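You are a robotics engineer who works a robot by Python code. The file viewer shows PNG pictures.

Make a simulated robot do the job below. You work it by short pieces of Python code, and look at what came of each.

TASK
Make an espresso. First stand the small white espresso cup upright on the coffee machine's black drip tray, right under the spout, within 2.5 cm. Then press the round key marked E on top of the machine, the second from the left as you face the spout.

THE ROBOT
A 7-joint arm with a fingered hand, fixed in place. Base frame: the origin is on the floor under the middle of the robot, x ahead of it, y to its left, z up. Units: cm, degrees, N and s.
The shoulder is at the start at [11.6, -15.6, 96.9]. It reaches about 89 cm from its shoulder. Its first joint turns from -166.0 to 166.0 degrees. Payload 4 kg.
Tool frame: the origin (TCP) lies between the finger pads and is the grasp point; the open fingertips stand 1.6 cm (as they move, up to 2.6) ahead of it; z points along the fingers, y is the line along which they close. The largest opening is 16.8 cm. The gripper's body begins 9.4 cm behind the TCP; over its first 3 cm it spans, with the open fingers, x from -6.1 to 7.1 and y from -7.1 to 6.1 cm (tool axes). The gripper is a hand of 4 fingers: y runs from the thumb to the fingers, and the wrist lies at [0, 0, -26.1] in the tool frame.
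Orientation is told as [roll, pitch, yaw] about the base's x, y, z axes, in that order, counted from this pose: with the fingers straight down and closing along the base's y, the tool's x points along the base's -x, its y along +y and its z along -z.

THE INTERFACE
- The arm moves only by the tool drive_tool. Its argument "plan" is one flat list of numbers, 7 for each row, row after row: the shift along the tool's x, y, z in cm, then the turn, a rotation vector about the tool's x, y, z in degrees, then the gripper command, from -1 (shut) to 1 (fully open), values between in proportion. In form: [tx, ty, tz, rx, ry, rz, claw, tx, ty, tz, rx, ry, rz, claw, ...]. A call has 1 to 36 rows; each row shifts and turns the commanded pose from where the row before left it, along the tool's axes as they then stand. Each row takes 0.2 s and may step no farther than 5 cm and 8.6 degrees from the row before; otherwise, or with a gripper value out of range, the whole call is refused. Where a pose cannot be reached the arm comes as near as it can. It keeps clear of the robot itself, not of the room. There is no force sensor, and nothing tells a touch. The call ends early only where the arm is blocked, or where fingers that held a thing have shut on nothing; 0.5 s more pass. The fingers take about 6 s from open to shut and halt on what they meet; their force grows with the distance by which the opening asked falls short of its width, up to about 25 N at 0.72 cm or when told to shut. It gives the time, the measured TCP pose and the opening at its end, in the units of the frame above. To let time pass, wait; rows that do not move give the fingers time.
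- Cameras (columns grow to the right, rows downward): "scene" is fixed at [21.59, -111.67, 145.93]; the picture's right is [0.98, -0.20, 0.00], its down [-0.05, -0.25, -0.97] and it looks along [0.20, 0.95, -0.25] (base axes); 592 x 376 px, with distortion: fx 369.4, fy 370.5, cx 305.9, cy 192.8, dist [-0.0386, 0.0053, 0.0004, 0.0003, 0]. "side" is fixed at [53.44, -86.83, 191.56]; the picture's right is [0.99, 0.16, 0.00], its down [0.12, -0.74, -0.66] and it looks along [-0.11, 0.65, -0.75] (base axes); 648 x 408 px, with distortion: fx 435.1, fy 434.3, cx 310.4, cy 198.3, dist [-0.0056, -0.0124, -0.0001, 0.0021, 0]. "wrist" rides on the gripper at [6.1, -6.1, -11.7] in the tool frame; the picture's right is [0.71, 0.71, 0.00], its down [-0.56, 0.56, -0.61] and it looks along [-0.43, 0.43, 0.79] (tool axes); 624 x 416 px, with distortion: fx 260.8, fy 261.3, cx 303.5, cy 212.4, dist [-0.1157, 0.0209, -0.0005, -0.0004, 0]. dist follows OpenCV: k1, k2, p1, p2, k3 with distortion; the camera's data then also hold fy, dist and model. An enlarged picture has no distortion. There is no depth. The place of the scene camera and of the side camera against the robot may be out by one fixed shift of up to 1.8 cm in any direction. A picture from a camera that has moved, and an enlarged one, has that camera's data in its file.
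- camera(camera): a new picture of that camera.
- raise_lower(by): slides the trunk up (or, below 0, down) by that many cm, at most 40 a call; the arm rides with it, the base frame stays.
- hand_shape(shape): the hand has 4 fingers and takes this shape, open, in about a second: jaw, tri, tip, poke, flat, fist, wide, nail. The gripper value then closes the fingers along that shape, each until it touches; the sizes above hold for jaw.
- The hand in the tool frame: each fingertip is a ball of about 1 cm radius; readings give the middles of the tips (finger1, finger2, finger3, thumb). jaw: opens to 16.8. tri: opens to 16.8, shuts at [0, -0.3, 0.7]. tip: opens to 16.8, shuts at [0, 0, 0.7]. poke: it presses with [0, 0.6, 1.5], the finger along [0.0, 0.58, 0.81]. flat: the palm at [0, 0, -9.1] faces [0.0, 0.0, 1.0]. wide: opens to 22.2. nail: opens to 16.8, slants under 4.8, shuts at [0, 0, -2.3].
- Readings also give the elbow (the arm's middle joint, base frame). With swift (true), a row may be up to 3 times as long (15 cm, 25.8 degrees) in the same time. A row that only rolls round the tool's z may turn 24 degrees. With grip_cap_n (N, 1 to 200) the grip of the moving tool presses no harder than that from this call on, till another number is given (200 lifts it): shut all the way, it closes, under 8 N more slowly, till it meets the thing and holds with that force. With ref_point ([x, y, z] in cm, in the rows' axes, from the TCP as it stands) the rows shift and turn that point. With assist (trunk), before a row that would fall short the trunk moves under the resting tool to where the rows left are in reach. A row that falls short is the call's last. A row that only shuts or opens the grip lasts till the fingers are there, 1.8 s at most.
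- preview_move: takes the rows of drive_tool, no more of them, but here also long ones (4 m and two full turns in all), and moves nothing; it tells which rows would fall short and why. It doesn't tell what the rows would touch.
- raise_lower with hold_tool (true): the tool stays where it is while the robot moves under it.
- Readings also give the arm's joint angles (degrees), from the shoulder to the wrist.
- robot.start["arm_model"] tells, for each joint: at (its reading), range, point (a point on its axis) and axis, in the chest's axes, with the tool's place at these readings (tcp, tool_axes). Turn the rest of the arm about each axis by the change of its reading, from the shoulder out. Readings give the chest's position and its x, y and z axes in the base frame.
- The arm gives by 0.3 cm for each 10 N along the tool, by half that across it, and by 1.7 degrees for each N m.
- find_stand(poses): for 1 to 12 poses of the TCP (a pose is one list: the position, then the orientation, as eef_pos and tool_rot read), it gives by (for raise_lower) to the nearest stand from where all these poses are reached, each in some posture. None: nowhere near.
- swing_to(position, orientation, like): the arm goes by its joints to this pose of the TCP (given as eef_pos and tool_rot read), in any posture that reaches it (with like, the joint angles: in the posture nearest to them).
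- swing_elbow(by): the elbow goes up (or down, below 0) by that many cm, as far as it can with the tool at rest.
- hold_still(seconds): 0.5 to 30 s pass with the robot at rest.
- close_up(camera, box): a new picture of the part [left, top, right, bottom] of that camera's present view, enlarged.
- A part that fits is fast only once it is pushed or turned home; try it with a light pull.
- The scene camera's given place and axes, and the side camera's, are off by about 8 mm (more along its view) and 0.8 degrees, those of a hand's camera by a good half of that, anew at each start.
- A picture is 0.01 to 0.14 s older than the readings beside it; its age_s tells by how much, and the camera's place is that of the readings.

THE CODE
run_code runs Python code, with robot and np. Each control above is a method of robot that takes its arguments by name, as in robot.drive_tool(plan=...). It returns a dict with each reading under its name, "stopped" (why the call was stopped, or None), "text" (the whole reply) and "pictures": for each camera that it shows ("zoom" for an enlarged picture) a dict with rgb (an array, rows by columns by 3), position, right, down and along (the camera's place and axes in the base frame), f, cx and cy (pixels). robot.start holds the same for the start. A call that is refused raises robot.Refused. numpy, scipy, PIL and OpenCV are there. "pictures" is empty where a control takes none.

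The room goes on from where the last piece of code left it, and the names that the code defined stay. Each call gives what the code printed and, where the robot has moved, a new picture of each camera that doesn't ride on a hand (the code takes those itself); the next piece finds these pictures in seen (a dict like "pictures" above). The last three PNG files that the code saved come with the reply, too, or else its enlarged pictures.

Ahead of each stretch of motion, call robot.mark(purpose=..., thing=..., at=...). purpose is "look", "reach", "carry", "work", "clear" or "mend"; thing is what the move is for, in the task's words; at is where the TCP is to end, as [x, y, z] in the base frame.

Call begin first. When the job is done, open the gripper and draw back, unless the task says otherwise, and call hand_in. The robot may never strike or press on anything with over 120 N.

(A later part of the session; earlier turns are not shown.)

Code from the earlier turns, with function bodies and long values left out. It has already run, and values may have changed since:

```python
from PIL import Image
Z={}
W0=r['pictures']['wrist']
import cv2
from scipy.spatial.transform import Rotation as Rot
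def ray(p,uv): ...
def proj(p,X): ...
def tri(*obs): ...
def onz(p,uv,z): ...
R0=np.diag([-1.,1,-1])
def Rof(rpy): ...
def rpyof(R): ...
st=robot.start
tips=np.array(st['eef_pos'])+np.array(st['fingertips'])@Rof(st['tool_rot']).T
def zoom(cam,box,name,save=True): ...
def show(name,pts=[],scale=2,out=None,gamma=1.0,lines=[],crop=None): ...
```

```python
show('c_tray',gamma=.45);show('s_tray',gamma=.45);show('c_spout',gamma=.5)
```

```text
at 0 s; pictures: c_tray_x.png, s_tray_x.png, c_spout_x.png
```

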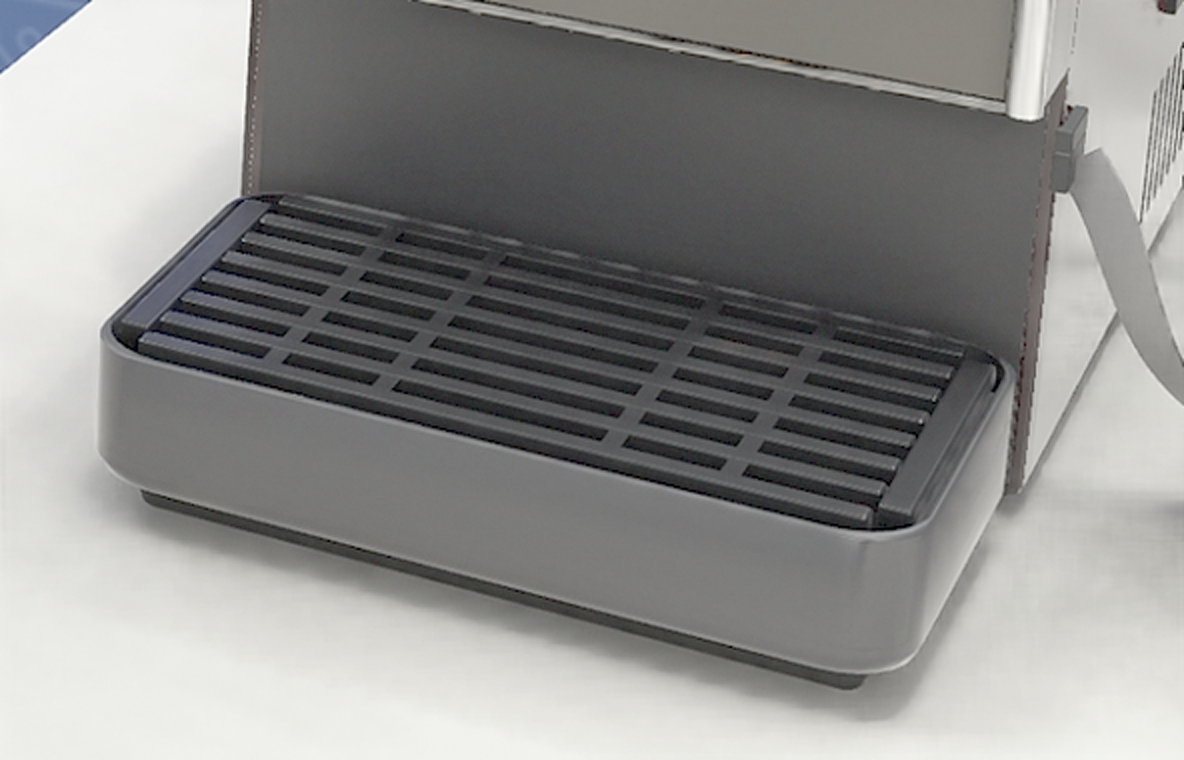

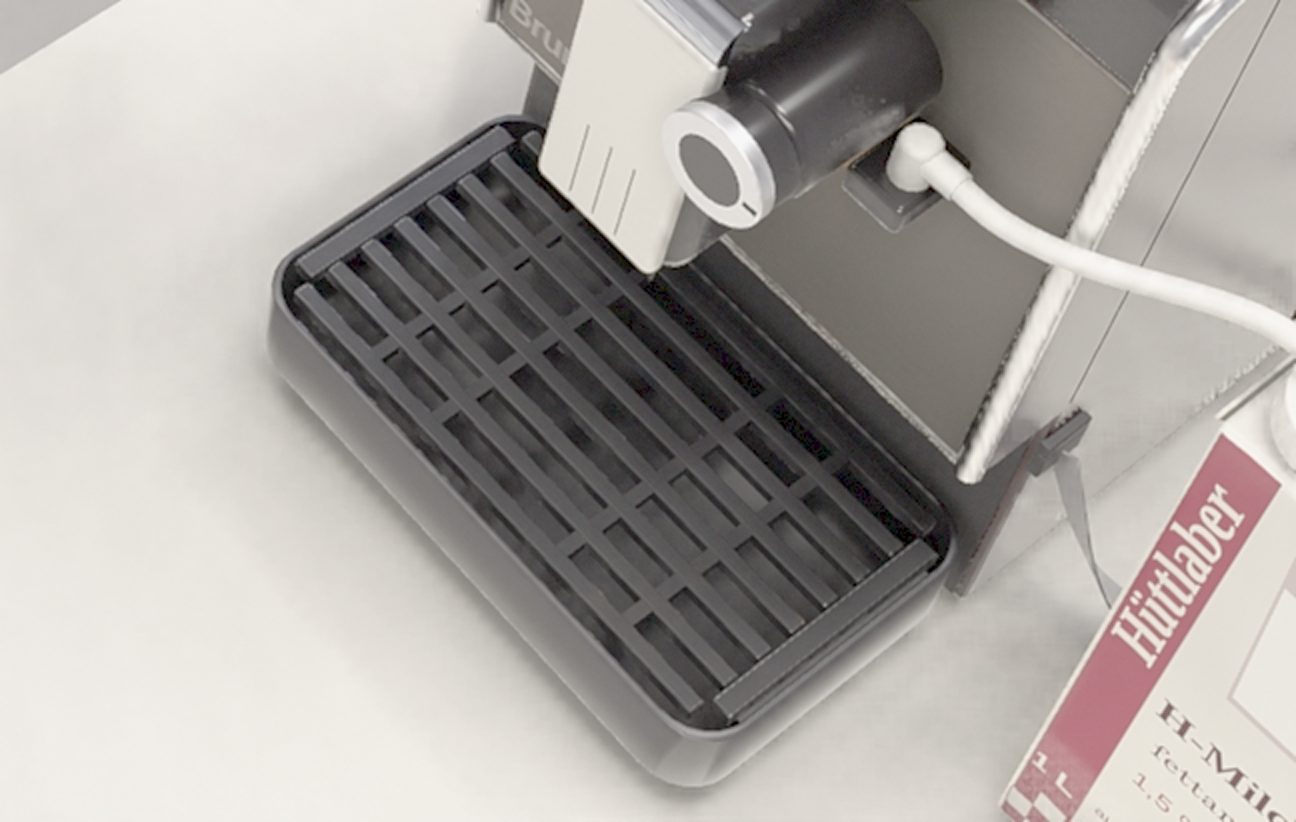

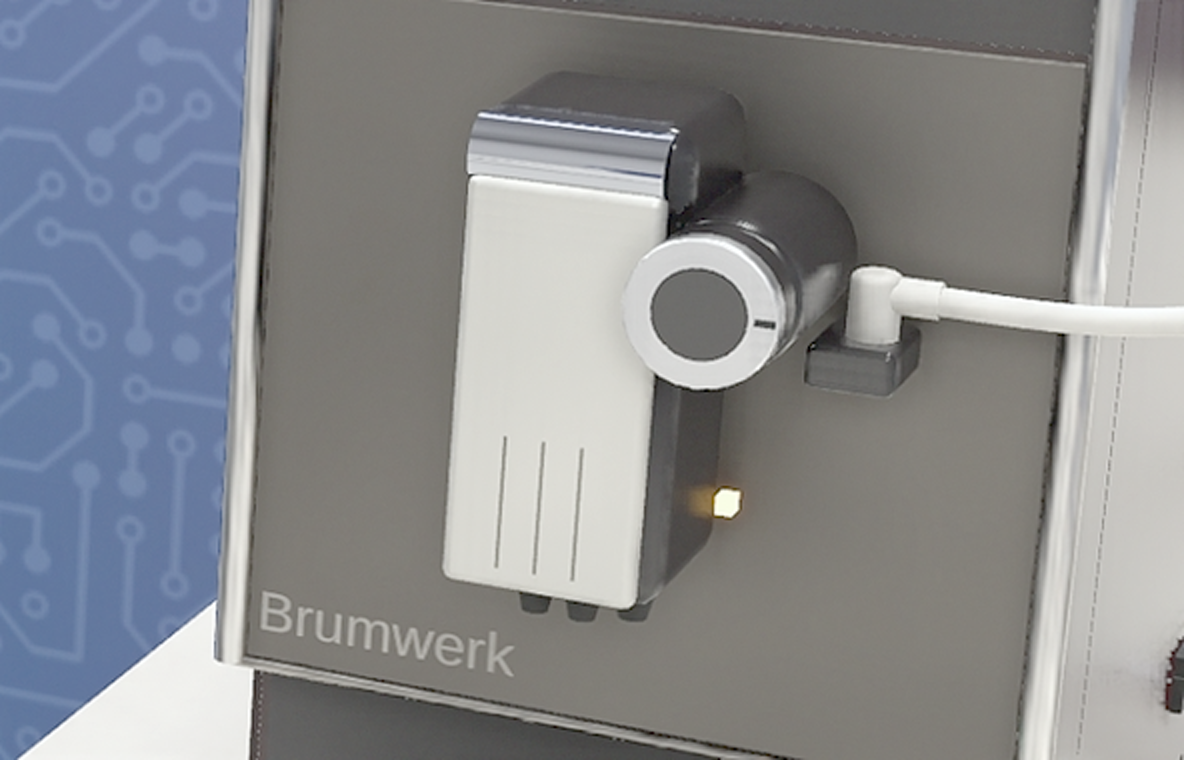

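```python
from scipy.optimize import least_squares
def U(u,v,s=1,ox=0,oy=0): return ((u+.5)/s-.5+ox,(v+.5)/s-.5+oy)
def camof(n): return {'c':0,'s':1,'w':2}[n[0]]
CAL=np.zeros(21)
def cor(n,c=None):
    c=CAL if c is None else c
    p=dict(Z[n]);k=camof(n);q=c[6*k:6*k+6]
    A=np.array([p['right'],p['down'],p['along']]).T
    p['position']=p['position']+A@q[:3]+(c[18:21] if k<2 else 0)
    A=A@Rot.from_rotvec(q[3:],degrees=True).as_matrix()
    p['right'],p['down'],p['along']=A.T
    return p
# name: (obs[(img,uv,sigma_px)], constraint)
PT={}
def add(n,obs,con=None): PT[n]=(obs,con)
known=lambda X,s:(lambda P:(P-np.array(X))/s)
def online(p0,a,s):
    p0=np.array(p0);a=np.array(a)/np.linalg.norm(a)
    return lambda P:((P-p0)-a*((P-p0)@a))/s
for i,(c,s,w) in enumerate([((208,558),(210,346),(900,178)),((519,404),None,(785,544)),((949,494),(1044,449),(442,546)),((660,668),(541,738),(325,179))]):
    o=[('c_hand2',U(*c,2),2),('w0',U(*w,2),2)]
    if s:o.append(('s_hand2',U(*s,2),2))
    add('tip%d'%i,o,known(tips[i],.07))
add('kn1',[('c_hand2',U(274,346,2),1),('s_hand2',U(255,217,2),1),('w0',U(927,296,2),1.5)])
add('kn3',[('c_hand2',U(892,300,2),1),('s_hand2',U(965,302,2),1)])
ch=np.array(st['chest position']);am=st['arm_model']
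for n,j,c,s in [('sh',2,(572,763),(546,640)),('el',3,(541,451),(464,391)),('j5',4,(811,341),(753,328)),('j6',5,(919,397),(887,405))]:
    add(n,[('c0',U(*c,3),.7),('s0',U(*s,3),.7)],online(ch+am['point'][j],am['axis'][j],.2))
for n,a,b in [('P',(145,96),(119,138)),('E',(220,156),(194,144)),('C',(300,219),(272,151)),('M',(381,284),(353,157)),('W',(468,352),(438,164))]:
    add(n,[('s_keys',a,1),('c_keys',b,1)])
for n,c,s,w in [('X1',(274,363),(377,361),(278,243)),('X2',(384,390),(437,423),(155,240)),('X3',(612,446),(563,556),None),('X4',(732,476),(630,626),None),('XL',(143,336),(302,290),(418,240)),('XR',(870,510),(696,708),None),('railR',(1024,117),(968,478),None),('footR',(1012,494),(957,596),None)]:
    o=[('c_tray',U(*c,2),1.5),('s_tray',U(*s,2),1.5)]
    if w:o.append(('w0',U(*w,6,0,170),1))
    add(n,o)
for n,c,s,w in [('B',(274,612),(522,14),(328,912)),('railL',(230,660),(488,20),(443,832)),('l1t',(505,437),(588,125),None),('l2t',(543,442),(611,148),None),('l3t',(582,449),(634,170),None),('l1b',(496,567),(570,191),None),('l2b',(534,574),(593,213),None),('l3b',(573,580),(616,235),None),('dial',(699,314),(709,169),None)]:
    o=[('c_spout',U(*c,2),1),('s_tray',U(*s,2),1)]
    if w:o.append(('w0',U(*w,6,0,170),1))
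    add(n,o)
add('cuprim',[('s_cup',(308,178),2),('c_cup',(281,119),2)])
add('ban',[('s0',U(844,176,3),.7),('w0',U(1143,518,2),.7)],lambda P:np.array([P[2]/1.0]))
LEVEL=[['P','E','C','M','W'],['X1','X2','X3','X4','XL','XR'],['railL','railR']]
EDGE=[('c0',U(590,1127,3)),('c0',U(918,860,3)),('c_cup',(0,204)),('c_cup',(255,0)),('c_tray',U(0,74,2)),('c_spout',U(214,603,2)),('s0',U(218,1223,3)),('s_cup',(0,126)),('s_cup',(205,0)),('s_hand2',U(1125,821,2)),('s_tray',U(0,75,2)),('s0',U(1783,262,3)),('w0',U(336,0,2)),('w0',U(512,700,2))]
def bundle():
    global CAL,P3
    names=list(PT)
    X0=np.array([tri(*[(cor(i),uv) for i,uv,s in PT[n][0]])[0] for n in names])
    imgs={i for n in names for i,_,_ in PT[n][0]}|{i for i,_ in EDGE}
    def res(v,verbose=False):
        c=v[:21];e=v[21:24];X=dict(zip(names,v[24:].reshape(-1,3)));C={i:cor(i,c) for i in imgs}
        r=[c/np.array([.6,.6,1,.6,.6,.6]*2+[.35,.35,.5,.35,.35,.35]+[1,1,1])]
        for n in names:
            q=[(proj(C[i],X[n])-uv)/s for i,uv,s in PT[n][0]]
            if PT[n][1]:q.append(PT[n][1](X[n]))
            if verbose:print(n,X[n],np.concatenate(q))
            r+=q
        for L in LEVEL:
            z=np.array([X[n][2] for n in L]);r.append((z-z.mean())/.03)
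        a=np.array([np.cos(e[0]),np.sin(e[0]),0]);p0=np.array([40,e[1],e[2]]);q=[]
        for i,uv in EDGE:
            o,d=ray(C[i],uv);m=np.cross(a,d);q.append((p0-o)@m/np.linalg.norm(m)/.15)
        for uv in [U(506,0,3),U(538,385,3)]:
            o,d=ray(C['c0'],uv);m=np.cross([0,0,1],d);q.append((X['ban']-o)@m/np.linalg.norm(m)/1.0)
        r.append(np.array(q))
        if verbose:print('edge',np.degrees(e[0]),e[1:],np.array(q))
        return np.concatenate(r)
    s=least_squares(res,np.r_[CAL,np.pi/4,-33,97,X0.ravel()],loss='soft_l1',f_scale=2)
    CAL=s.x[:21];P3=dict(zip(names,s.x[24:].reshape(-1,3)));res(s.x,True);print(CAL)
bundle()
```

```text
tip0 [ 28.92 -17.71 108.17] [-0.41 -0.57 -1.15  0.15 -0.16  0.02 -0.33  0.14 -0.08]
tip1 [ 38.2   -8.46 108.13] [ 0.17  0.54 -0.46 -0.44 -0.16  0.33  0.55]
tip2 [ 47.55 -17.72 108.14] [-0.13  0.05 -0.46 -0.35 -0.17  0.    0.19  0.25  0.11]
tip3 [ 38.29 -27.08 108.15] [ 0.53 -0.02  1.56 -0.39  0.43 -0.42 -0.04 -0.95  0.25]
kn1 [ 30.67 -18.69 113.7 ] [ 0.16 -0.03  0.14  0.49  0.57  0.18]
kn3 [ 45.83 -18.66 113.68] [-0.06 -0.03  0.05  0.04]
sh [  9.93 -21.24 104.73] [ 0.71 -0.76 -0.77  0.16 -0.09  0.02 -0.78]
el [  9.8  -20.57 131.23] [ 0.09 -0.23 -0.31 -0.23  0.3  -0.08 -0.64]
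j5 [ 31.58 -21.04 139.33] [-0.04 -0.74 -0.28  0.76  0.34  0.75  0.  ]
j6 [ 40.25 -21.68 134.75] [-0.4  -1.52 -0.05  0.46  0.4   0.2  -1.01]
P [ 66.19 -24.05 128.39] [ 0.13  0.09 -0.21  0.04]
E [ 68.57 -26.44 128.39] [ 0.15  0.09 -0.23  0.13]
C [ 71.   -28.81 128.38] [-0.23 -0.12  0.36 -0.33]
M [ 73.36 -31.2  128.39] [ 0.11  0.07 -0.17  0.06]
W [ 75.79 -33.56 128.39] [ 0.24  0.24 -0.43 -0.16]
X1 [ 60.37 -32.5  102.25] [-0.07  0.48 -0.31 -0.33 -0.57  0.97]
X2 [ 62.12 -34.25 102.25] [-0.19  0.4  -0.32  0.22 -0.26  1.47]
X3 [ 65.65 -37.72 102.26] [ 0.26  0.07 -0.26 -0.24]
X4 [ 67.42 -39.49 102.25] [ 0.53 -0.1  -0.58 -0.32]
XL [ 58.15 -30.53 102.26] [ 0.18  0.1  -0.17 -0.23 -0.04 -0.01]
XR [ 69.23 -41.56 102.26] [-0.5   0.75  0.7  -0.08]
railR [ 74.78 -37.52 108.75] [ 0.55  0.1  -0.5  -0.46]
footR [ 77.08 -35.2   98.5 ] [-0.38 -0.12  0.34  0.36]
B [ 63.06 -25.77 110.16] [ 0.87 -0.09 -0.61 -0.91 -0.02 -1.24]
railL [ 62.33 -25.05 108.76] [ 0.13  0.49  0.03 -0.98 -0.58 -0.46]
l1t [ 63.96 -34.08 116.9 ] [-0.27 -0.1   0.25  0.23]
l2t [ 64.51 -34.68 116.93] [-0.01 -0.    0.01  0.01]
l3t [ 65.08 -35.23 116.91] [-0.23 -0.08  0.21  0.2 ]
l1b [ 63.96 -34.11 114.04] [-0.04 -0.02  0.04  0.04]
l2b [ 64.54 -34.66 114.03] [ 0.04  0.01 -0.03 -0.03]
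l3b [ 65.11 -35.23 114.04] [ 0.  0. -0. -0.]
dial [ 66.25 -37.31 120.31] [-0.25 -0.09  0.22  0.21]
cuprim [ 32.69 -50.93 103.38] [-0.34 -0.28  0.39  0.17]
ban [-20.39 230.4   -0.23] [ 0.59  0.62  0.83  0.15 -0.23]
edge 45.1939702658063 [-30.03  97.85] [ 0.67 -1.42  0.14  0.27  0.39  0.86 -0.41 -0.33 -0.28  0.13  0.06 -0.44
  0.4  -0.04  0.35 -0.56]
[ 0.01  0.31 -0.48 -0.76  0.07  0.69  0.04 -0.09  0.87  0.27  0.21  0.03
 -0.21 -0.07 -0.39 -0.35  0.13  0.09 -0.13  0.08 -1.35]
at 0 s; pictures: none, as the robot has not moved
```

```python
def T(*obs): return tri(*[(cor(i),uv) for i,uv in obs])
def onplane(i,uv,p0,n):
    o,d=ray(cor(i),uv);return o+d*((p0-o)@n)/(d@n)
def machine():
    global MO,MA
    l=P3['P']-P3['W']+P3['XL']-P3['XR']+P3['railL']-P3['railR'];l[2]=0;l/=np.linalg.norm(l)
    f=np.array([l[1],-l[0],0]);MA=np.array([f,l,[0,0,1]]).T
    MO=(P3['X1']+P3['X2']+P3['X3']+P3['X4'])/4
machine()
toM=lambda X:(np.array(X)-MO)@MA
frM=lambda m:MO+MA@np.array(m)
print(MO,np.degrees(np.arctan2(MA[1,0],MA[0,0])))
for n in P3: print(n,toM(P3[n]))
for uv in [(535,610),(581,619),(633,618)]:
    print('nozzle',[toM(onplane('c_spout',U(*uv,2),frM([0,l,0]),MA[:,1])) for l in (1,.8,0,-.8,-1)])
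print('plate bottom',toM(onplane('c_spout',U(540,594,2),P3['l2b'],MA[:,0])),toM(onplane('c_spout',U(444,575,2),P3['l2b'],MA[:,0])),'top',toM(onplane('c_spout',U(570,135,2),P3['l2b'],MA[:,0])))
print('tray back',toM(onz(cor('c_tray'),U(610,262,2),102.25)),'front',toM(onz(cor('c_tray'),U(490,440,2),102.25)))
c=P3['cuprim']
for i,uv in [('c_cup',(172,125)),('c_cup',(391,122)),('s_cup',(200,190)),('s_cup',(415,170))]: print(np.linalg.norm(onz(cor(i),uv,c[2]-.1)-c))
print('handle',T(('s_cup',(348,42)),('c_cup',(250,54))))
def circ(c,r,z): 
    a=np.linspace(0,2*np.pi,60);return np.c_[c[0]+r*np.cos(a),c[1]+r*np.sin(a),a*0+z]
prof=[(3.2,103.3),(3.1,100.4),(1.9,97.75)]
for i in ['c_cup','s_cup']:
    show(i,lines=[[proj(cor(i),X) for X in circ(c,r,z)] for r,z in prof])
print('mug',onz(cor('c0'),U(1203,985,3),107.5),onz(cor('s0'),U(878,1180,3),107.5),onz(cor('s0'),U(975,1190,3),106))
```

```text
[ 63.89 -35.99 102.25] 45.104837424687496
tip0 [-11.74  37.68   5.92]
tip1 [ 1.37 37.63  5.87]
tip2 [ 1.41 24.47  5.88]
tip3 [-11.76  24.43   5.89]
kn1 [-11.19  35.75  11.45]
kn3 [-0.47 25.03 11.43]
sh [-27.63  48.64   2.48]
el [-27.25  49.2   28.98]
j5 [-12.22  33.44  37.07]
j6 [-6.55 26.85 32.49]
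P [10.08  6.79 26.13]
E [10.07  3.42 26.14]
C [10.1   0.03 26.12]
M [10.08 -3.33 26.13]
W [10.12 -6.71 26.13]
X1 [-0.01  4.96 -0.  ]
X2 [-0.02  2.48  0.  ]
X3 [ 0.01 -2.47  0.  ]
X4 [ 0.01 -4.97 -0.  ]
XL [-0.18  7.92  0.  ]
XR [-0.18 -7.72  0.01]
railR [ 6.6  -8.79  6.5 ]
footR [ 9.87 -8.79 -3.75]
B [6.65 7.8  7.91]
railL [6.65 8.82 6.5 ]
l1t [ 1.41  1.3  14.64]
l2t [ 1.37  0.48 14.68]
l3t [ 1.38 -0.31 14.66]
l1b [ 1.38  1.28 11.79]
l2b [ 1.4   0.48 11.77]
l3b [ 1.4  -0.33 11.79]
dial [ 0.73 -2.6  18.05]
cuprim [-32.61  11.56   1.13]
ban [ 129.23  247.72 -102.48]
nozzle [array([ 3.5 ,  1.  , 10.22]), array([ 2.79,  0.8 , 10.48]), array([-0.05, -0.  , 11.52]), array([-2.9 , -0.8 , 12.56]), array([-3.61, -1.  , 12.82])]
nozzle [array([7.16, 1.  , 8.87]), array([6.42, 0.8 , 9.14]), array([ 3.45, -0.  , 10.22]), array([ 0.49, -0.8 , 11.31]), array([-0.25, -1.  , 11.58])]
nozzle [array([11.54,  1.  ,  7.52]), array([10.77,  0.8 ,  7.8 ]), array([ 7.66, -0.  ,  8.93]), array([ 4.56, -0.8 , 10.05]), array([ 3.78, -1.  , 10.33])]
plate bottom [ 1.4   0.33 11.36] [ 1.4   2.37 11.4 ] top [ 1.4   0.39 21.23]
tray back [ 9.18  0.24 -0.  ] front [-1.05 -0.18 -0.  ]
3.089921535367698
3.071224324646014
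3.0841695582360904
3.0879310971787435
handle (array([ 32.6 , -46.36, 102.68]), [0.0, 0.0])
mug [ 46.47 -65.04 107.5 ] [ 46.11 -60.81 107.5 ] [ 51.94 -59.99 106.  ]
at 0 s; pictures: c_cup_x.png, s_cup_x.png
```

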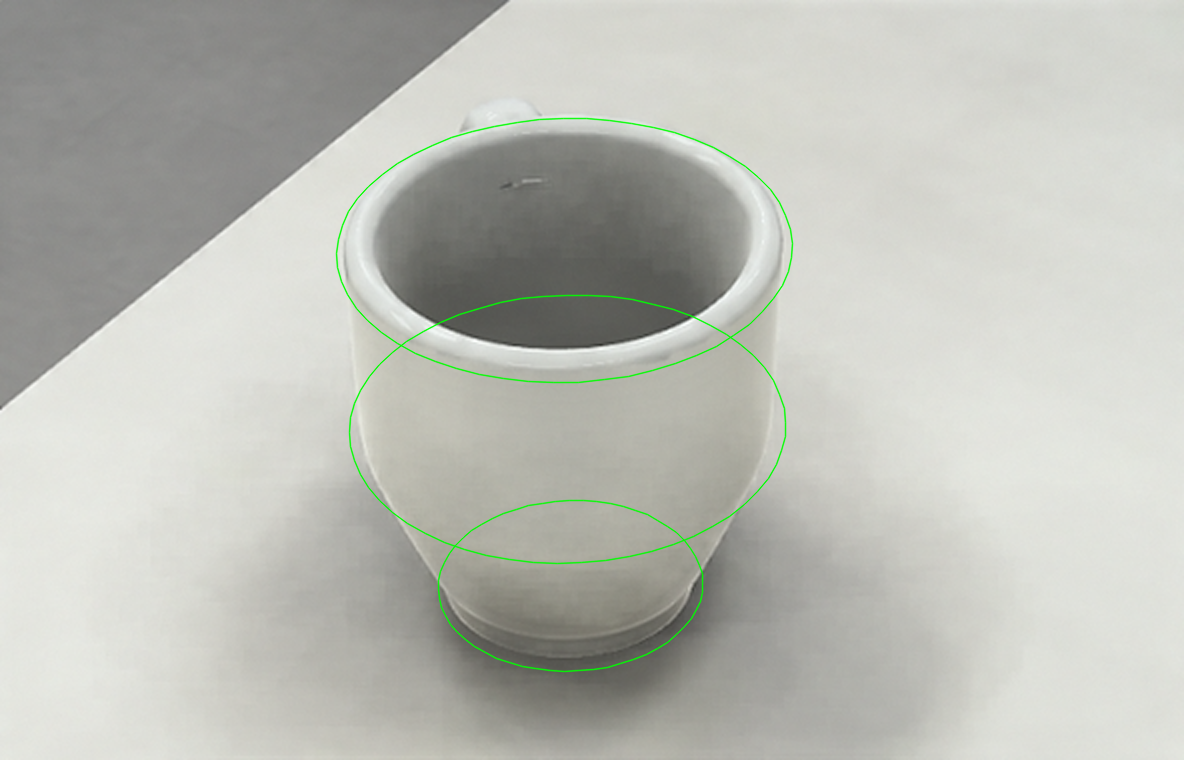

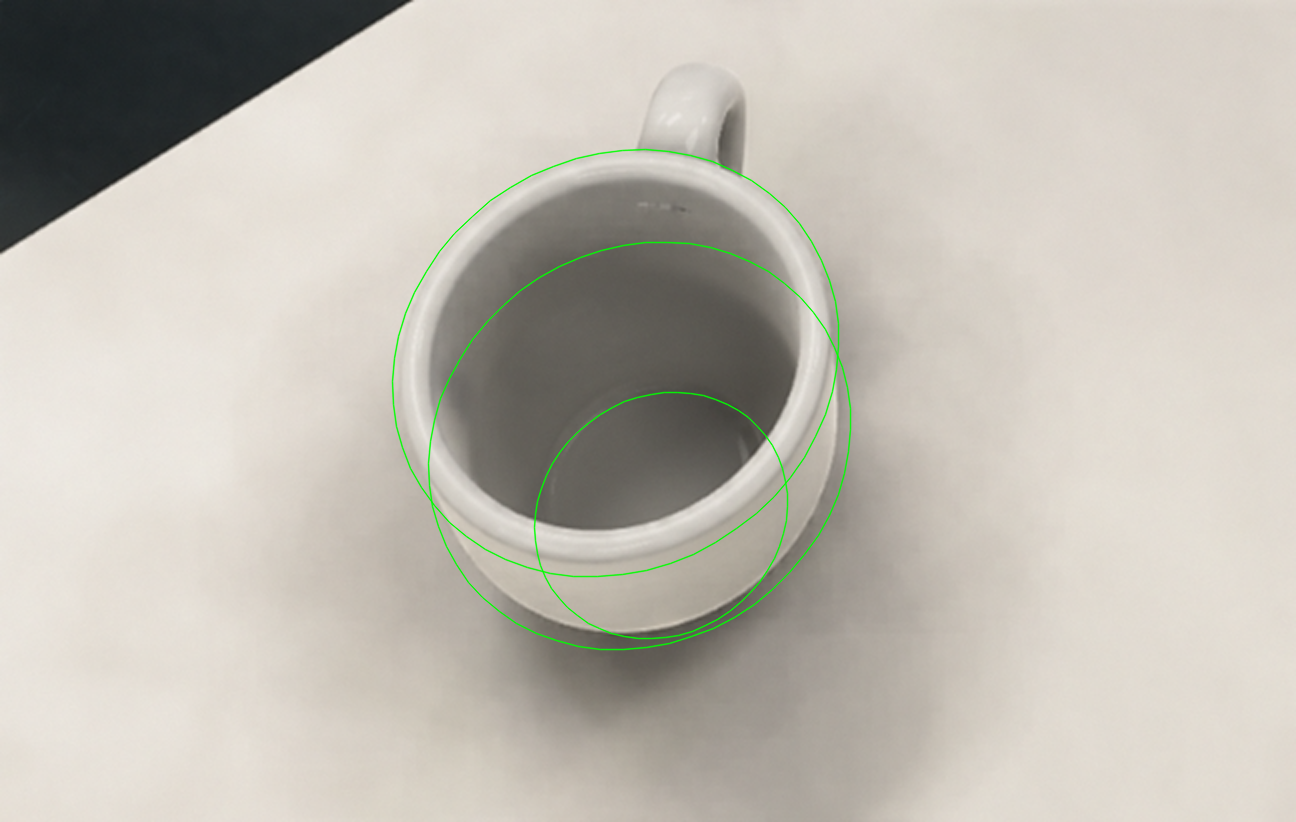

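```python
e0=np.array(st['eef_pos'])
for uv in [(395,143),(375,178),(300,295),(760,120),(783,160),(860,255),(230,478),(922,425),(803,90),(770,15),(375,10)]:
    print(uv,onplane('c_hand2',U(*uv,2),e0,np.array([0,1,0]))-e0)
for uv in [(232,45),(322,40),(340,68),(362,108),(165,92),(190,132),(208,112)]:
    print(uv,onplane('c_hand',uv,e0,np.array([0,1,0]))-e0)
print('cam',T(('c_hand2',U(330,62,2)),('s_hand2',U(198,143,2)))[0]-e0)
for n,c,s in [('milk BL',(1421,855),(1360,1018)),('milk BR',(1510,875),(1436,1084)),('milk TL',(1449,622),(1440,881)),('cap',(1481,588),(1497,860))]:
    X,e=T(('c0',U(*c,3)),('s0',U(*s,3)));print(n,X,toM(X),e)
X,e=T(('s_keys',(312,46)),('c_keys',(204,102)));print('knob',toM(X),e)
X,e=T(('s0',U(1385,450,3)),('c_keys',(184,37)));print('hopper FL',toM(X),e)
X,e=T(('s0',U(1542,567,3)),('c_keys',(482,56)));print('hopper FR',toM(X),e)
def Rtool(psi,th,cam):
    # approach azimuth psi, tilt th from straight down; cam: where the hand camera sits
    ps,t=np.radians([psi,th]);f=np.array([np.cos(ps),np.sin(ps),0]);l=np.array([-f[1],f[0],0]);z=f*np.sin(t)-np.array([0,0,np.cos(t)]);u=np.cross(z,l)
    if isinstance(cam,str): c={'top':u,'bot':-u,'left':l,'right':-l}[cam]
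    else: c=Rot.from_rotvec(z*np.radians(cam)).apply(u)
    d=np.cross(z,c);x=(c+d)/2**.5;y=np.cross(z,x)
    return np.array([x,y,z]).T
CUP=np.array([32.69,-50.93,97.85])
for cam in ['bot','right','left']:
    for psi in [0,-12,-90]:
        R=Rtool(psi,42,cam);R2=Rtool(45,42,cam)
        p=CUP+[0,0,3.4]-1.65*R[:,2];p2=frM([2.7,.3,3.4])-1.65*R2[:,2]
        print(cam,psi,robot.find_stand(poses=[list(p)+list(rpyof(R)),list(p2)+list(rpyof(R2))])['text'][:200])
```

```text
(395, 143) [-4.43  0.    9.39]
(375, 178) [-4.94  0.    8.56]
(300, 295) [-6.83  0.    5.78]
(760, 120) [4.49 0.   9.37]
(783, 160) [5.06 0.   8.32]
(860, 255) [6.99 0.   5.76]
(230, 478) [-8.69  0.    1.29]
(922, 425) [8.59 0.   1.2 ]
(803, 90) [ 5.57  0.   10.05]
(770, 15) [ 4.76  0.   11.97]
(375, 10) [-4.81  0.   12.68]
(232, 45) [-2.94  0.   15.31]
(322, 40) [ 2.8   0.   15.31]
(340, 68) [ 3.94  0.   13.44]
(362, 108) [ 5.37  0.   10.72]
(165, 92) [-7.22  0.   12.55]
(190, 132) [-5.75  0.    9.87]
(208, 112) [-4.57  0.   11.1 ]
cam [-6.67 -6.57 13.15]
milk BL [ 78.   -41.2   98.06] [  6.27 -13.67  -4.19] [0.02, 0.02]
milk BR [ 83.14 -45.3   97.85] [  6.99 -20.21  -4.4 ] [0.1, 0.1]
milk TL [ 77.92 -41.24 118.13] [  6.18 -13.65  15.88] [0.04, 0.04]
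cap [ 80.66 -40.84 120.57] [  8.41 -15.3   18.32] [0.04, 0.04]
knob [15.37  4.57 27.22] [0.04, 0.04]
hopper FL [19.35  6.8  29.64] [0.12, 0.12]
hopper FR [18.75 -6.31 29.68] [0.25, 0.25]
bot 0 by: None
bot -12 by: None
bot -90 by: None
right 0 by: None
right -12 by: None
right -90 by: None
left 0 by: None
left -12 by: None
left -90 by: None
at 0 s; pictures: scene, side
```

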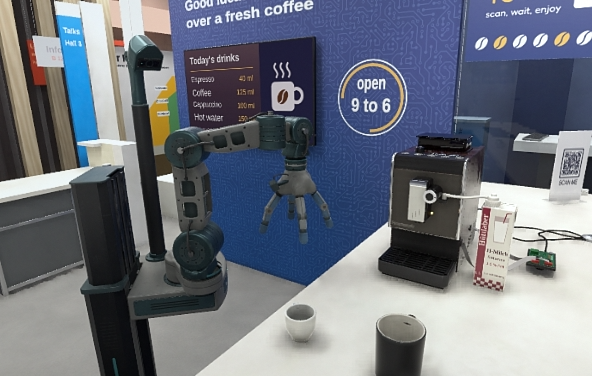

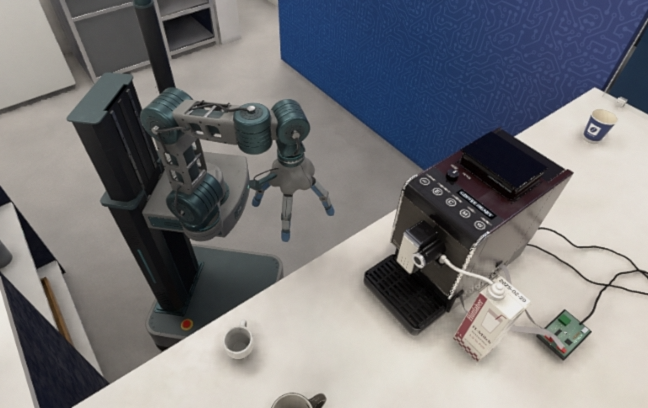

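```python
Q0=np.array(am['at']);LO,HI=np.array(am['range']).T;AP=np.array(am['point']);AX=np.array(am['axis']);AX/=np.linalg.norm(AX,axis=1)[:,None]
def rod(a,t):
    K=np.array([[0,-a[2],a[1]],[a[2],0,-a[0]],[-a[1],a[0],0]]);return np.eye(3)+np.sin(t)*K+(1-np.cos(t))*K@K
def fk(q,dz=0,full=False):
    R=np.eye(3);t=ch+[0,0,dz];pts=[];axs=[]
    for j in range(7):
        pts.append(R@AP[j]+t);axs.append(R@AX[j])
        Rj=rod(AX[j],np.radians(q[j]-Q0[j]));t=t+R@(AP[j]-Rj@AP[j]);R=R@Rj
    p=R@am['tcp']+t;Rt=R@np.array(am['tool_axes']).T
    return (p,Rt,np.array(pts),np.array(axs)) if full else (p,Rt)
def ik(p,R,q0,dz=0,w=1e-3):
    def f(q):
        a,b=fk(q,dz);return np.r_[a-p,30*Rot.from_matrix(b@R.T).as_rotvec(),w*(q-q0)]
    def J(q):
        a,b,pts,axs=fk(q,dz,True)
        return np.r_[np.radians(np.cross(axs,a-pts).T),np.radians(30*axs.T),w*np.eye(7)]
    s=least_squares(f,np.clip(q0,LO+.1,HI-.1),jac=J,bounds=(LO,HI),max_nfev=60)
    return s.x,np.linalg.norm(s.fun[:6])
rng=np.random.default_rng(0)
def ikall(p,R,dz=0,n=6):
    out=[ik(p,R,Q0,dz)]
    if out[0][1]<.05:return out[0]
    out+=[ik(p,R,rng.uniform(LO,HI)*.5+Q0*.5,dz) for _ in range(n)]
    return min(out,key=lambda o:o[1])
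for dz in [-10,0,5.5]:
  for th in [42,55]:
    for psi in [45,35,25,15,0]:
        R2=Rtool(psi,th,'bot');p2=frM([2.7,.3,3.4])-1.65*R2[:,2]
        q,e=ikall(p2,R2,dz);print(dz,th,psi,q.round(0),round(e,2))
for dz in [0,5.5]:
    for psi in [0,-12,-30,-60,-90]:
        R=Rtool(psi,42,'bot');p=CUP+[0,0,3.4]-1.65*R[:,2]
        q,e=ikall(p,R,dz);print('cup',dz,psi,q.round(0),round(e,2))
```

```text
-10 42 45 [ 60. -11.  37.  45. -84.  45. -47.] 9.24
-10 42 35 [ 58.  -8.  36.  42. -84.  46. -38.] 6.59
-10 42 25 [ 55.  -5.  36.  39. -84.  48. -29.] 4.15
-10 42 15 [ 53.  -4.  34.  38. -81.  52. -22.] 1.95
-10 42 0 [ 65. -28.  23.  57. -46.  56. -33.] 0.0
-10 55 45 [ 69. -18.  42.  44. -84.  32. -48.] 7.92
-10 55 35 [ 66. -15.  41.  41. -84.  34. -40.] 4.51
-10 55 25 [ 62.  -9.  40.  37. -84.  36. -32.] 1.33
-10 55 15 [ 71. -25.  28.  58. -64.  37. -41.] 0.0
-10 55 0 [ 74. -39.  13.  81. -34.  32. -47.] 0.0
0 42 45 [ 57.  -6.  46.  44. -84.  46. -54.] 5.13
0 42 35 [ 55.  -4.  46.  41. -84.  47. -45.] 2.4
0 42 25 [ 57.  -8.  43.  45. -76.  49. -42.] 0.0
0 42 15 [ 70. -29.  30.  67. -50.  44. -53.] 0.0
0 42 0 [ 71. -39.  19.  83. -26.  38. -53.] 0.0
0 55 45 [ 66. -14.  51.  46. -84.  34. -57.] 4.51
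0 55 35 [ 64. -11.  51.  42. -84.  34. -49.] 0.98
0 55 25 [ 73. -25.  38.  65. -65.  30. -59.] 0.0
0 55 15 [ 77. -35.  27.  81. -49.  24. -62.] 0.0
0 55 0 [ 77. -43.  16.  98. -28.  15. -58.] 0.0
5.5 42 45 [ 54.  -3.  53.  42. -84.  47. -57.] 3.24
5.5 42 35 [ 53.  -1.  54.  38. -84.  48. -48.] 0.5
5.5 42 25 [ 68. -25.  39.  64. -57.  42. -62.] 0.0
5.5 42 15 [ 73. -34.  31.  77. -41.  36. -63.] 0.0
5.5 42 0 [ 73. -42.  22.  91. -23.  28. -58.] 0.0
5.5 55 45 [ 63. -10.  57.  45. -84.  35. -62.] 2.98
5.5 55 35 [ 65. -13.  53.  50. -78.  33. -61.] 0.0
5.5 55 25 [ 76. -29.  40.  74. -59.  25. -70.] 0.0
5.5 55 15 [ 79. -38.  31.  88. -45.  17. -70.] 0.0
5.5 55 0 [ 78. -46.  20. 103. -26.   6. -62.] 0.0
cup 0 0 [105. -25.  20.  94. -59.  40. -75.] 0.0
cup 0 -12 [106. -29.  10. 106. -46.  33. -73.] 0.0
cup 0 -30 [101. -33.  -3. 120. -27.  25. -63.] 0.0
cup 0 -60 [ 82. -35. -15. 131.   9.  22. -39.] 0.0
cup 0 -90 [ 68. -40.  -6. 124.  43.  30. -16.] 0.0
cup 5.5 0 [107. -28.  23. 101. -52.  33. -86.] 0.0
cup 5.5 -12 [106. -31.  14. 113. -41.  25. -81.] 0.0
cup 5.5 -30 [102. -34.   2. 126. -25.  15. -68.] 0.0
cup 5.5 -60 [ 83. -36.  -9. 137.   9.  10. -37.] 0.0
cup 5.5 -90 [ 72. -45.   1. 129.  40.  22.  -7.] 0.0
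at 0 s; pictures: none, as the robot has not moved
```

```python
from matplotlib.path import Path as _P
```

```text
Traceback (most recent call last):
  File "code13", line 2, in <module>
    from matplotlib.path import Path as _P
ModuleNotFoundError: No module named 'matplotlib'
at 0 s; pictures: none, as the robot has not moved
```

```python
PROF=np.array([(0,0),(1.72,0),(1.78,.38),(2.25,1.3),(2.72,2.25),(2.92,2.85),(3.0,4),(3.08,5.45),(3.0,5.64),(2.85,5.7),(0,5.7)])
for i in ['c_cup','s_cup']:
    show(i,lines=[[proj(cor(i),X) for X in circ(CUP,r,z+CUP[2])] for r,z in PROF[1:-3]])
def cupd(P):
    q=np.c_[np.hypot(P[:,0],P[:,1]),P[:,2]];A=PROF[:-1];B=PROF[1:];D=B-A
    t=np.clip(((q[:,None]-A)*D).sum(2)/(D*D).sum(1),0,1);V=q[:,None]-(A+t[...,None]*D);d=np.linalg.norm(V,axis=2)
    ins=((D[:,0]*(q[:,None]-A)[...,1]-D[:,1]*(q[:,None]-A)[...,0])>0).all(1)
    k=d.argmin(1);n=V[np.arange(len(q)),k]
    return np.where(ins,-1,1)*d.min(1),np.degrees(np.arctan2(n[:,1],n[:,0]))
FD=np.array([[1,0,0],[0,1,0],[-1,0,0],[0,-1,0.]])
def finger(i,r):
    ZB=-9.5;RB=4.55;L=11.2
    zt=ZB+np.sqrt(L*L-(r-RB)**2);b=np.array([RB,ZB]);t=np.array([r,zt]);d=(t-b)/L
    k=b+d*5.5+np.array([d[1],-d[0]])*.9
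    s=np.linspace(0,1,20)[:,None];c=np.r_[t+(k-t)*s,k+(b-k)*s];rad=np.r_[np.full(15,1.),np.full(25,1.2)]
    return c[:,:1]*FD[i]+c[:,1:]*np.array([0,0,1]),rad
def contact(i,p,R):
    for r in np.arange(7,1,-.02):
        P,rad=finger(i,r);W=p+P@R.T;d,n=cupd(W)
        if (d-rad).min()<0: k=(d-rad).argmin();return r,W[0,2],k,n[k]
    return 1,0,0,0
def boxd(P,lo,hi): 
    q=np.maximum(np.array(lo)-P,P-np.array(hi));return np.linalg.norm(np.maximum(q,0),axis=1)+np.minimum(q.max(1),0)
BOX={'spout':([1.4,-1.7,11.35],[6.7,2.4,21.4]),'noz':([3.1,-1.4,10.15],[3.9,1.4,11.4]),'dial':([.7,-4.3,16.3],[6.7,-.9,19.8]),'panel':([6.5,-9.2,6.5],[12,9.2,26.1]),'body':([9.8,-9.2,-4.4],[42,9.2,26.1]),'tray':([-1.05,-9.2,-4.4],[9.8,9.2,0]),'milk':([6,-21,-4.4],[14,-13,19])}
def handpts(r):
    P=[finger(i,r) for i in range(4)]
    ex=np.array([list(FD[i]*3.7+[0,0,-10.8]) for i in range(4)]+[[0,0,-12.5],[6.6,-6.6,-13]]);er=np.array([2]*4+[4.3,2.1])
    return np.r_[np.concatenate([a for a,b in P]),ex],np.r_[np.concatenate([b for a,b in P]),er]
def clear(p,R,r):
    P,rad=handpts(r);W=toM(p+P@R.T)
    return {k:round(float((boxd(W,*b)-rad).min()),2) for k,b in BOX.items()}
for th in [32,36,40,44]:
    for h in [3.3,3.6]:
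        R=Rtool(0,th,'bot');up=[i for i in range(4) if (R@FD[i])[2]>0][0];lo=(up+2)%4
        best=min(np.arange(-.4,.9,.05),key=lambda fx:abs(contact(up,np.array([fx,0,h])-1.7*R[:,2],R)[0]-contact(lo,np.array([fx,0,h])-1.7*R[:,2],R)[0]))
        p=np.array([best,0,h])-1.7*R[:,2];cu=contact(up,p,R);cl=contact(lo,p,R)
        print(th,h,round(best,2),np.array(cu),np.array(cl))
        for psi in [30,24]:
            Rz=Rot.from_euler('z',psi,degrees=True).as_matrix()
            print('    ',psi,clear(frM([2.6,.1,0])+Rz@p,Rz@R,cu[0]))
```

```text
32 3.3 0.5 [ 4.18  4.87  3.   14.17] [  4.18   1.74   0.   -26.32]
     30 {'spout': 0.03, 'noz': 0.92, 'dial': 0.75, 'panel': -0.18, 'body': 2.53, 'tray': 0.74, 'milk': 8.55}
     24 {'spout': -0.06, 'noz': 0.83, 'dial': 0.87, 'panel': -0.4, 'body': 2.33, 'tray': 0.74, 'milk': 8.41}
32 3.6 0.35 [ 4.22  5.19  2.   16.52] [  4.22   2.02   0.   -18.43]
     30 {'spout': 0.06, 'noz': 0.89, 'dial': 0.79, 'panel': -0.19, 'body': 2.64, 'tray': 1.02, 'milk': 8.57}
     24 {'spout': -0.05, 'noz': 0.8, 'dial': 0.91, 'panel': -0.41, 'body': 2.44, 'tray': 1.02, 'milk': 8.45}
36 3.3 0.6 [4.18 5.04 2.   7.09] [  4.2    1.56   0.   -26.32]
     30 {'spout': 0.16, 'noz': 0.97, 'dial': 1.52, 'panel': -0.15, 'body': 2.55, 'tray': 0.57, 'milk': 8.55}
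     24 {'spout': 0.11, 'noz': 0.86, 'dial': 1.63, 'panel': -0.35, 'body': 2.35, 'tray': 0.57, 'milk': 8.42}
36 3.6 0.4 [ 4.24  5.37  1.   10.53] [  4.24   1.84   0.   -24.44]
     30 {'spout': 0.19, 'noz': 0.94, 'dial': 1.6, 'panel': -0.15, 'body': 2.69, 'tray': 0.84, 'milk': 8.58}
     24 {'spout': 0.13, 'noz': 0.83, 'dial': 1.71, 'panel': -0.36, 'body': 2.49, 'tray': 0.84, 'milk': 8.47}
40 3.3 0.65 [ 4.22  5.22  2.   16.52] [  4.22   1.39   0.   -26.32]
     30 {'spout': 0.31, 'noz': 1.07, 'dial': 2.34, 'panel': -0.11, 'body': 2.59, 'tray': 0.39, 'milk': 8.55}
     24 {'spout': 0.31, 'noz': 0.94, 'dial': 2.45, 'panel': -0.31, 'body': 2.39, 'tray': 0.39, 'milk': 8.42}
40 3.6 0.45 [ 4.26  5.54  1.   20.36] [  4.26   1.67   0.   -26.32]
     30 {'spout': 0.33, 'noz': 1.04, 'dial': 2.41, 'panel': -0.13, 'body': 2.76, 'tray': 0.67, 'milk': 8.6}
     24 {'spout': 0.31, 'noz': 0.91, 'dial': 2.52, 'panel': -0.31, 'body': 2.55, 'tray': 0.67, 'milk': 8.49}
44 3.3 0.75 [ 4.22  5.38  2.   22.83] [  4.24   1.22   0.   -26.32]
     30 {'spout': 0.44, 'noz': 1.16, 'dial': 3.12, 'panel': -0.09, 'body': 2.63, 'tray': 0.23, 'milk': 8.57}
     24 {'spout': 0.49, 'noz': 1.05, 'dial': 3.23, 'panel': -0.29, 'body': 2.43, 'tray': 0.23, 'milk': 8.44}
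44 3.6 0.5 [ 4.28  5.7   0.   14.87] [  4.28   1.5    0.   -26.32]
     30 {'spout': 0.47, 'noz': 1.14, 'dial': 3.1, 'panel': -0.11, 'body': 2.83, 'tray': 0.5, 'milk': 8.62}
     24 {'spout': 0.51, 'noz': 1.03, 'dial': 3.23, 'panel': -0.3, 'body': 2.61, 'tray': 0.5, 'milk': 8.52}
at 0 s; pictures: c_cup_x.png, s_cup_x.png
```

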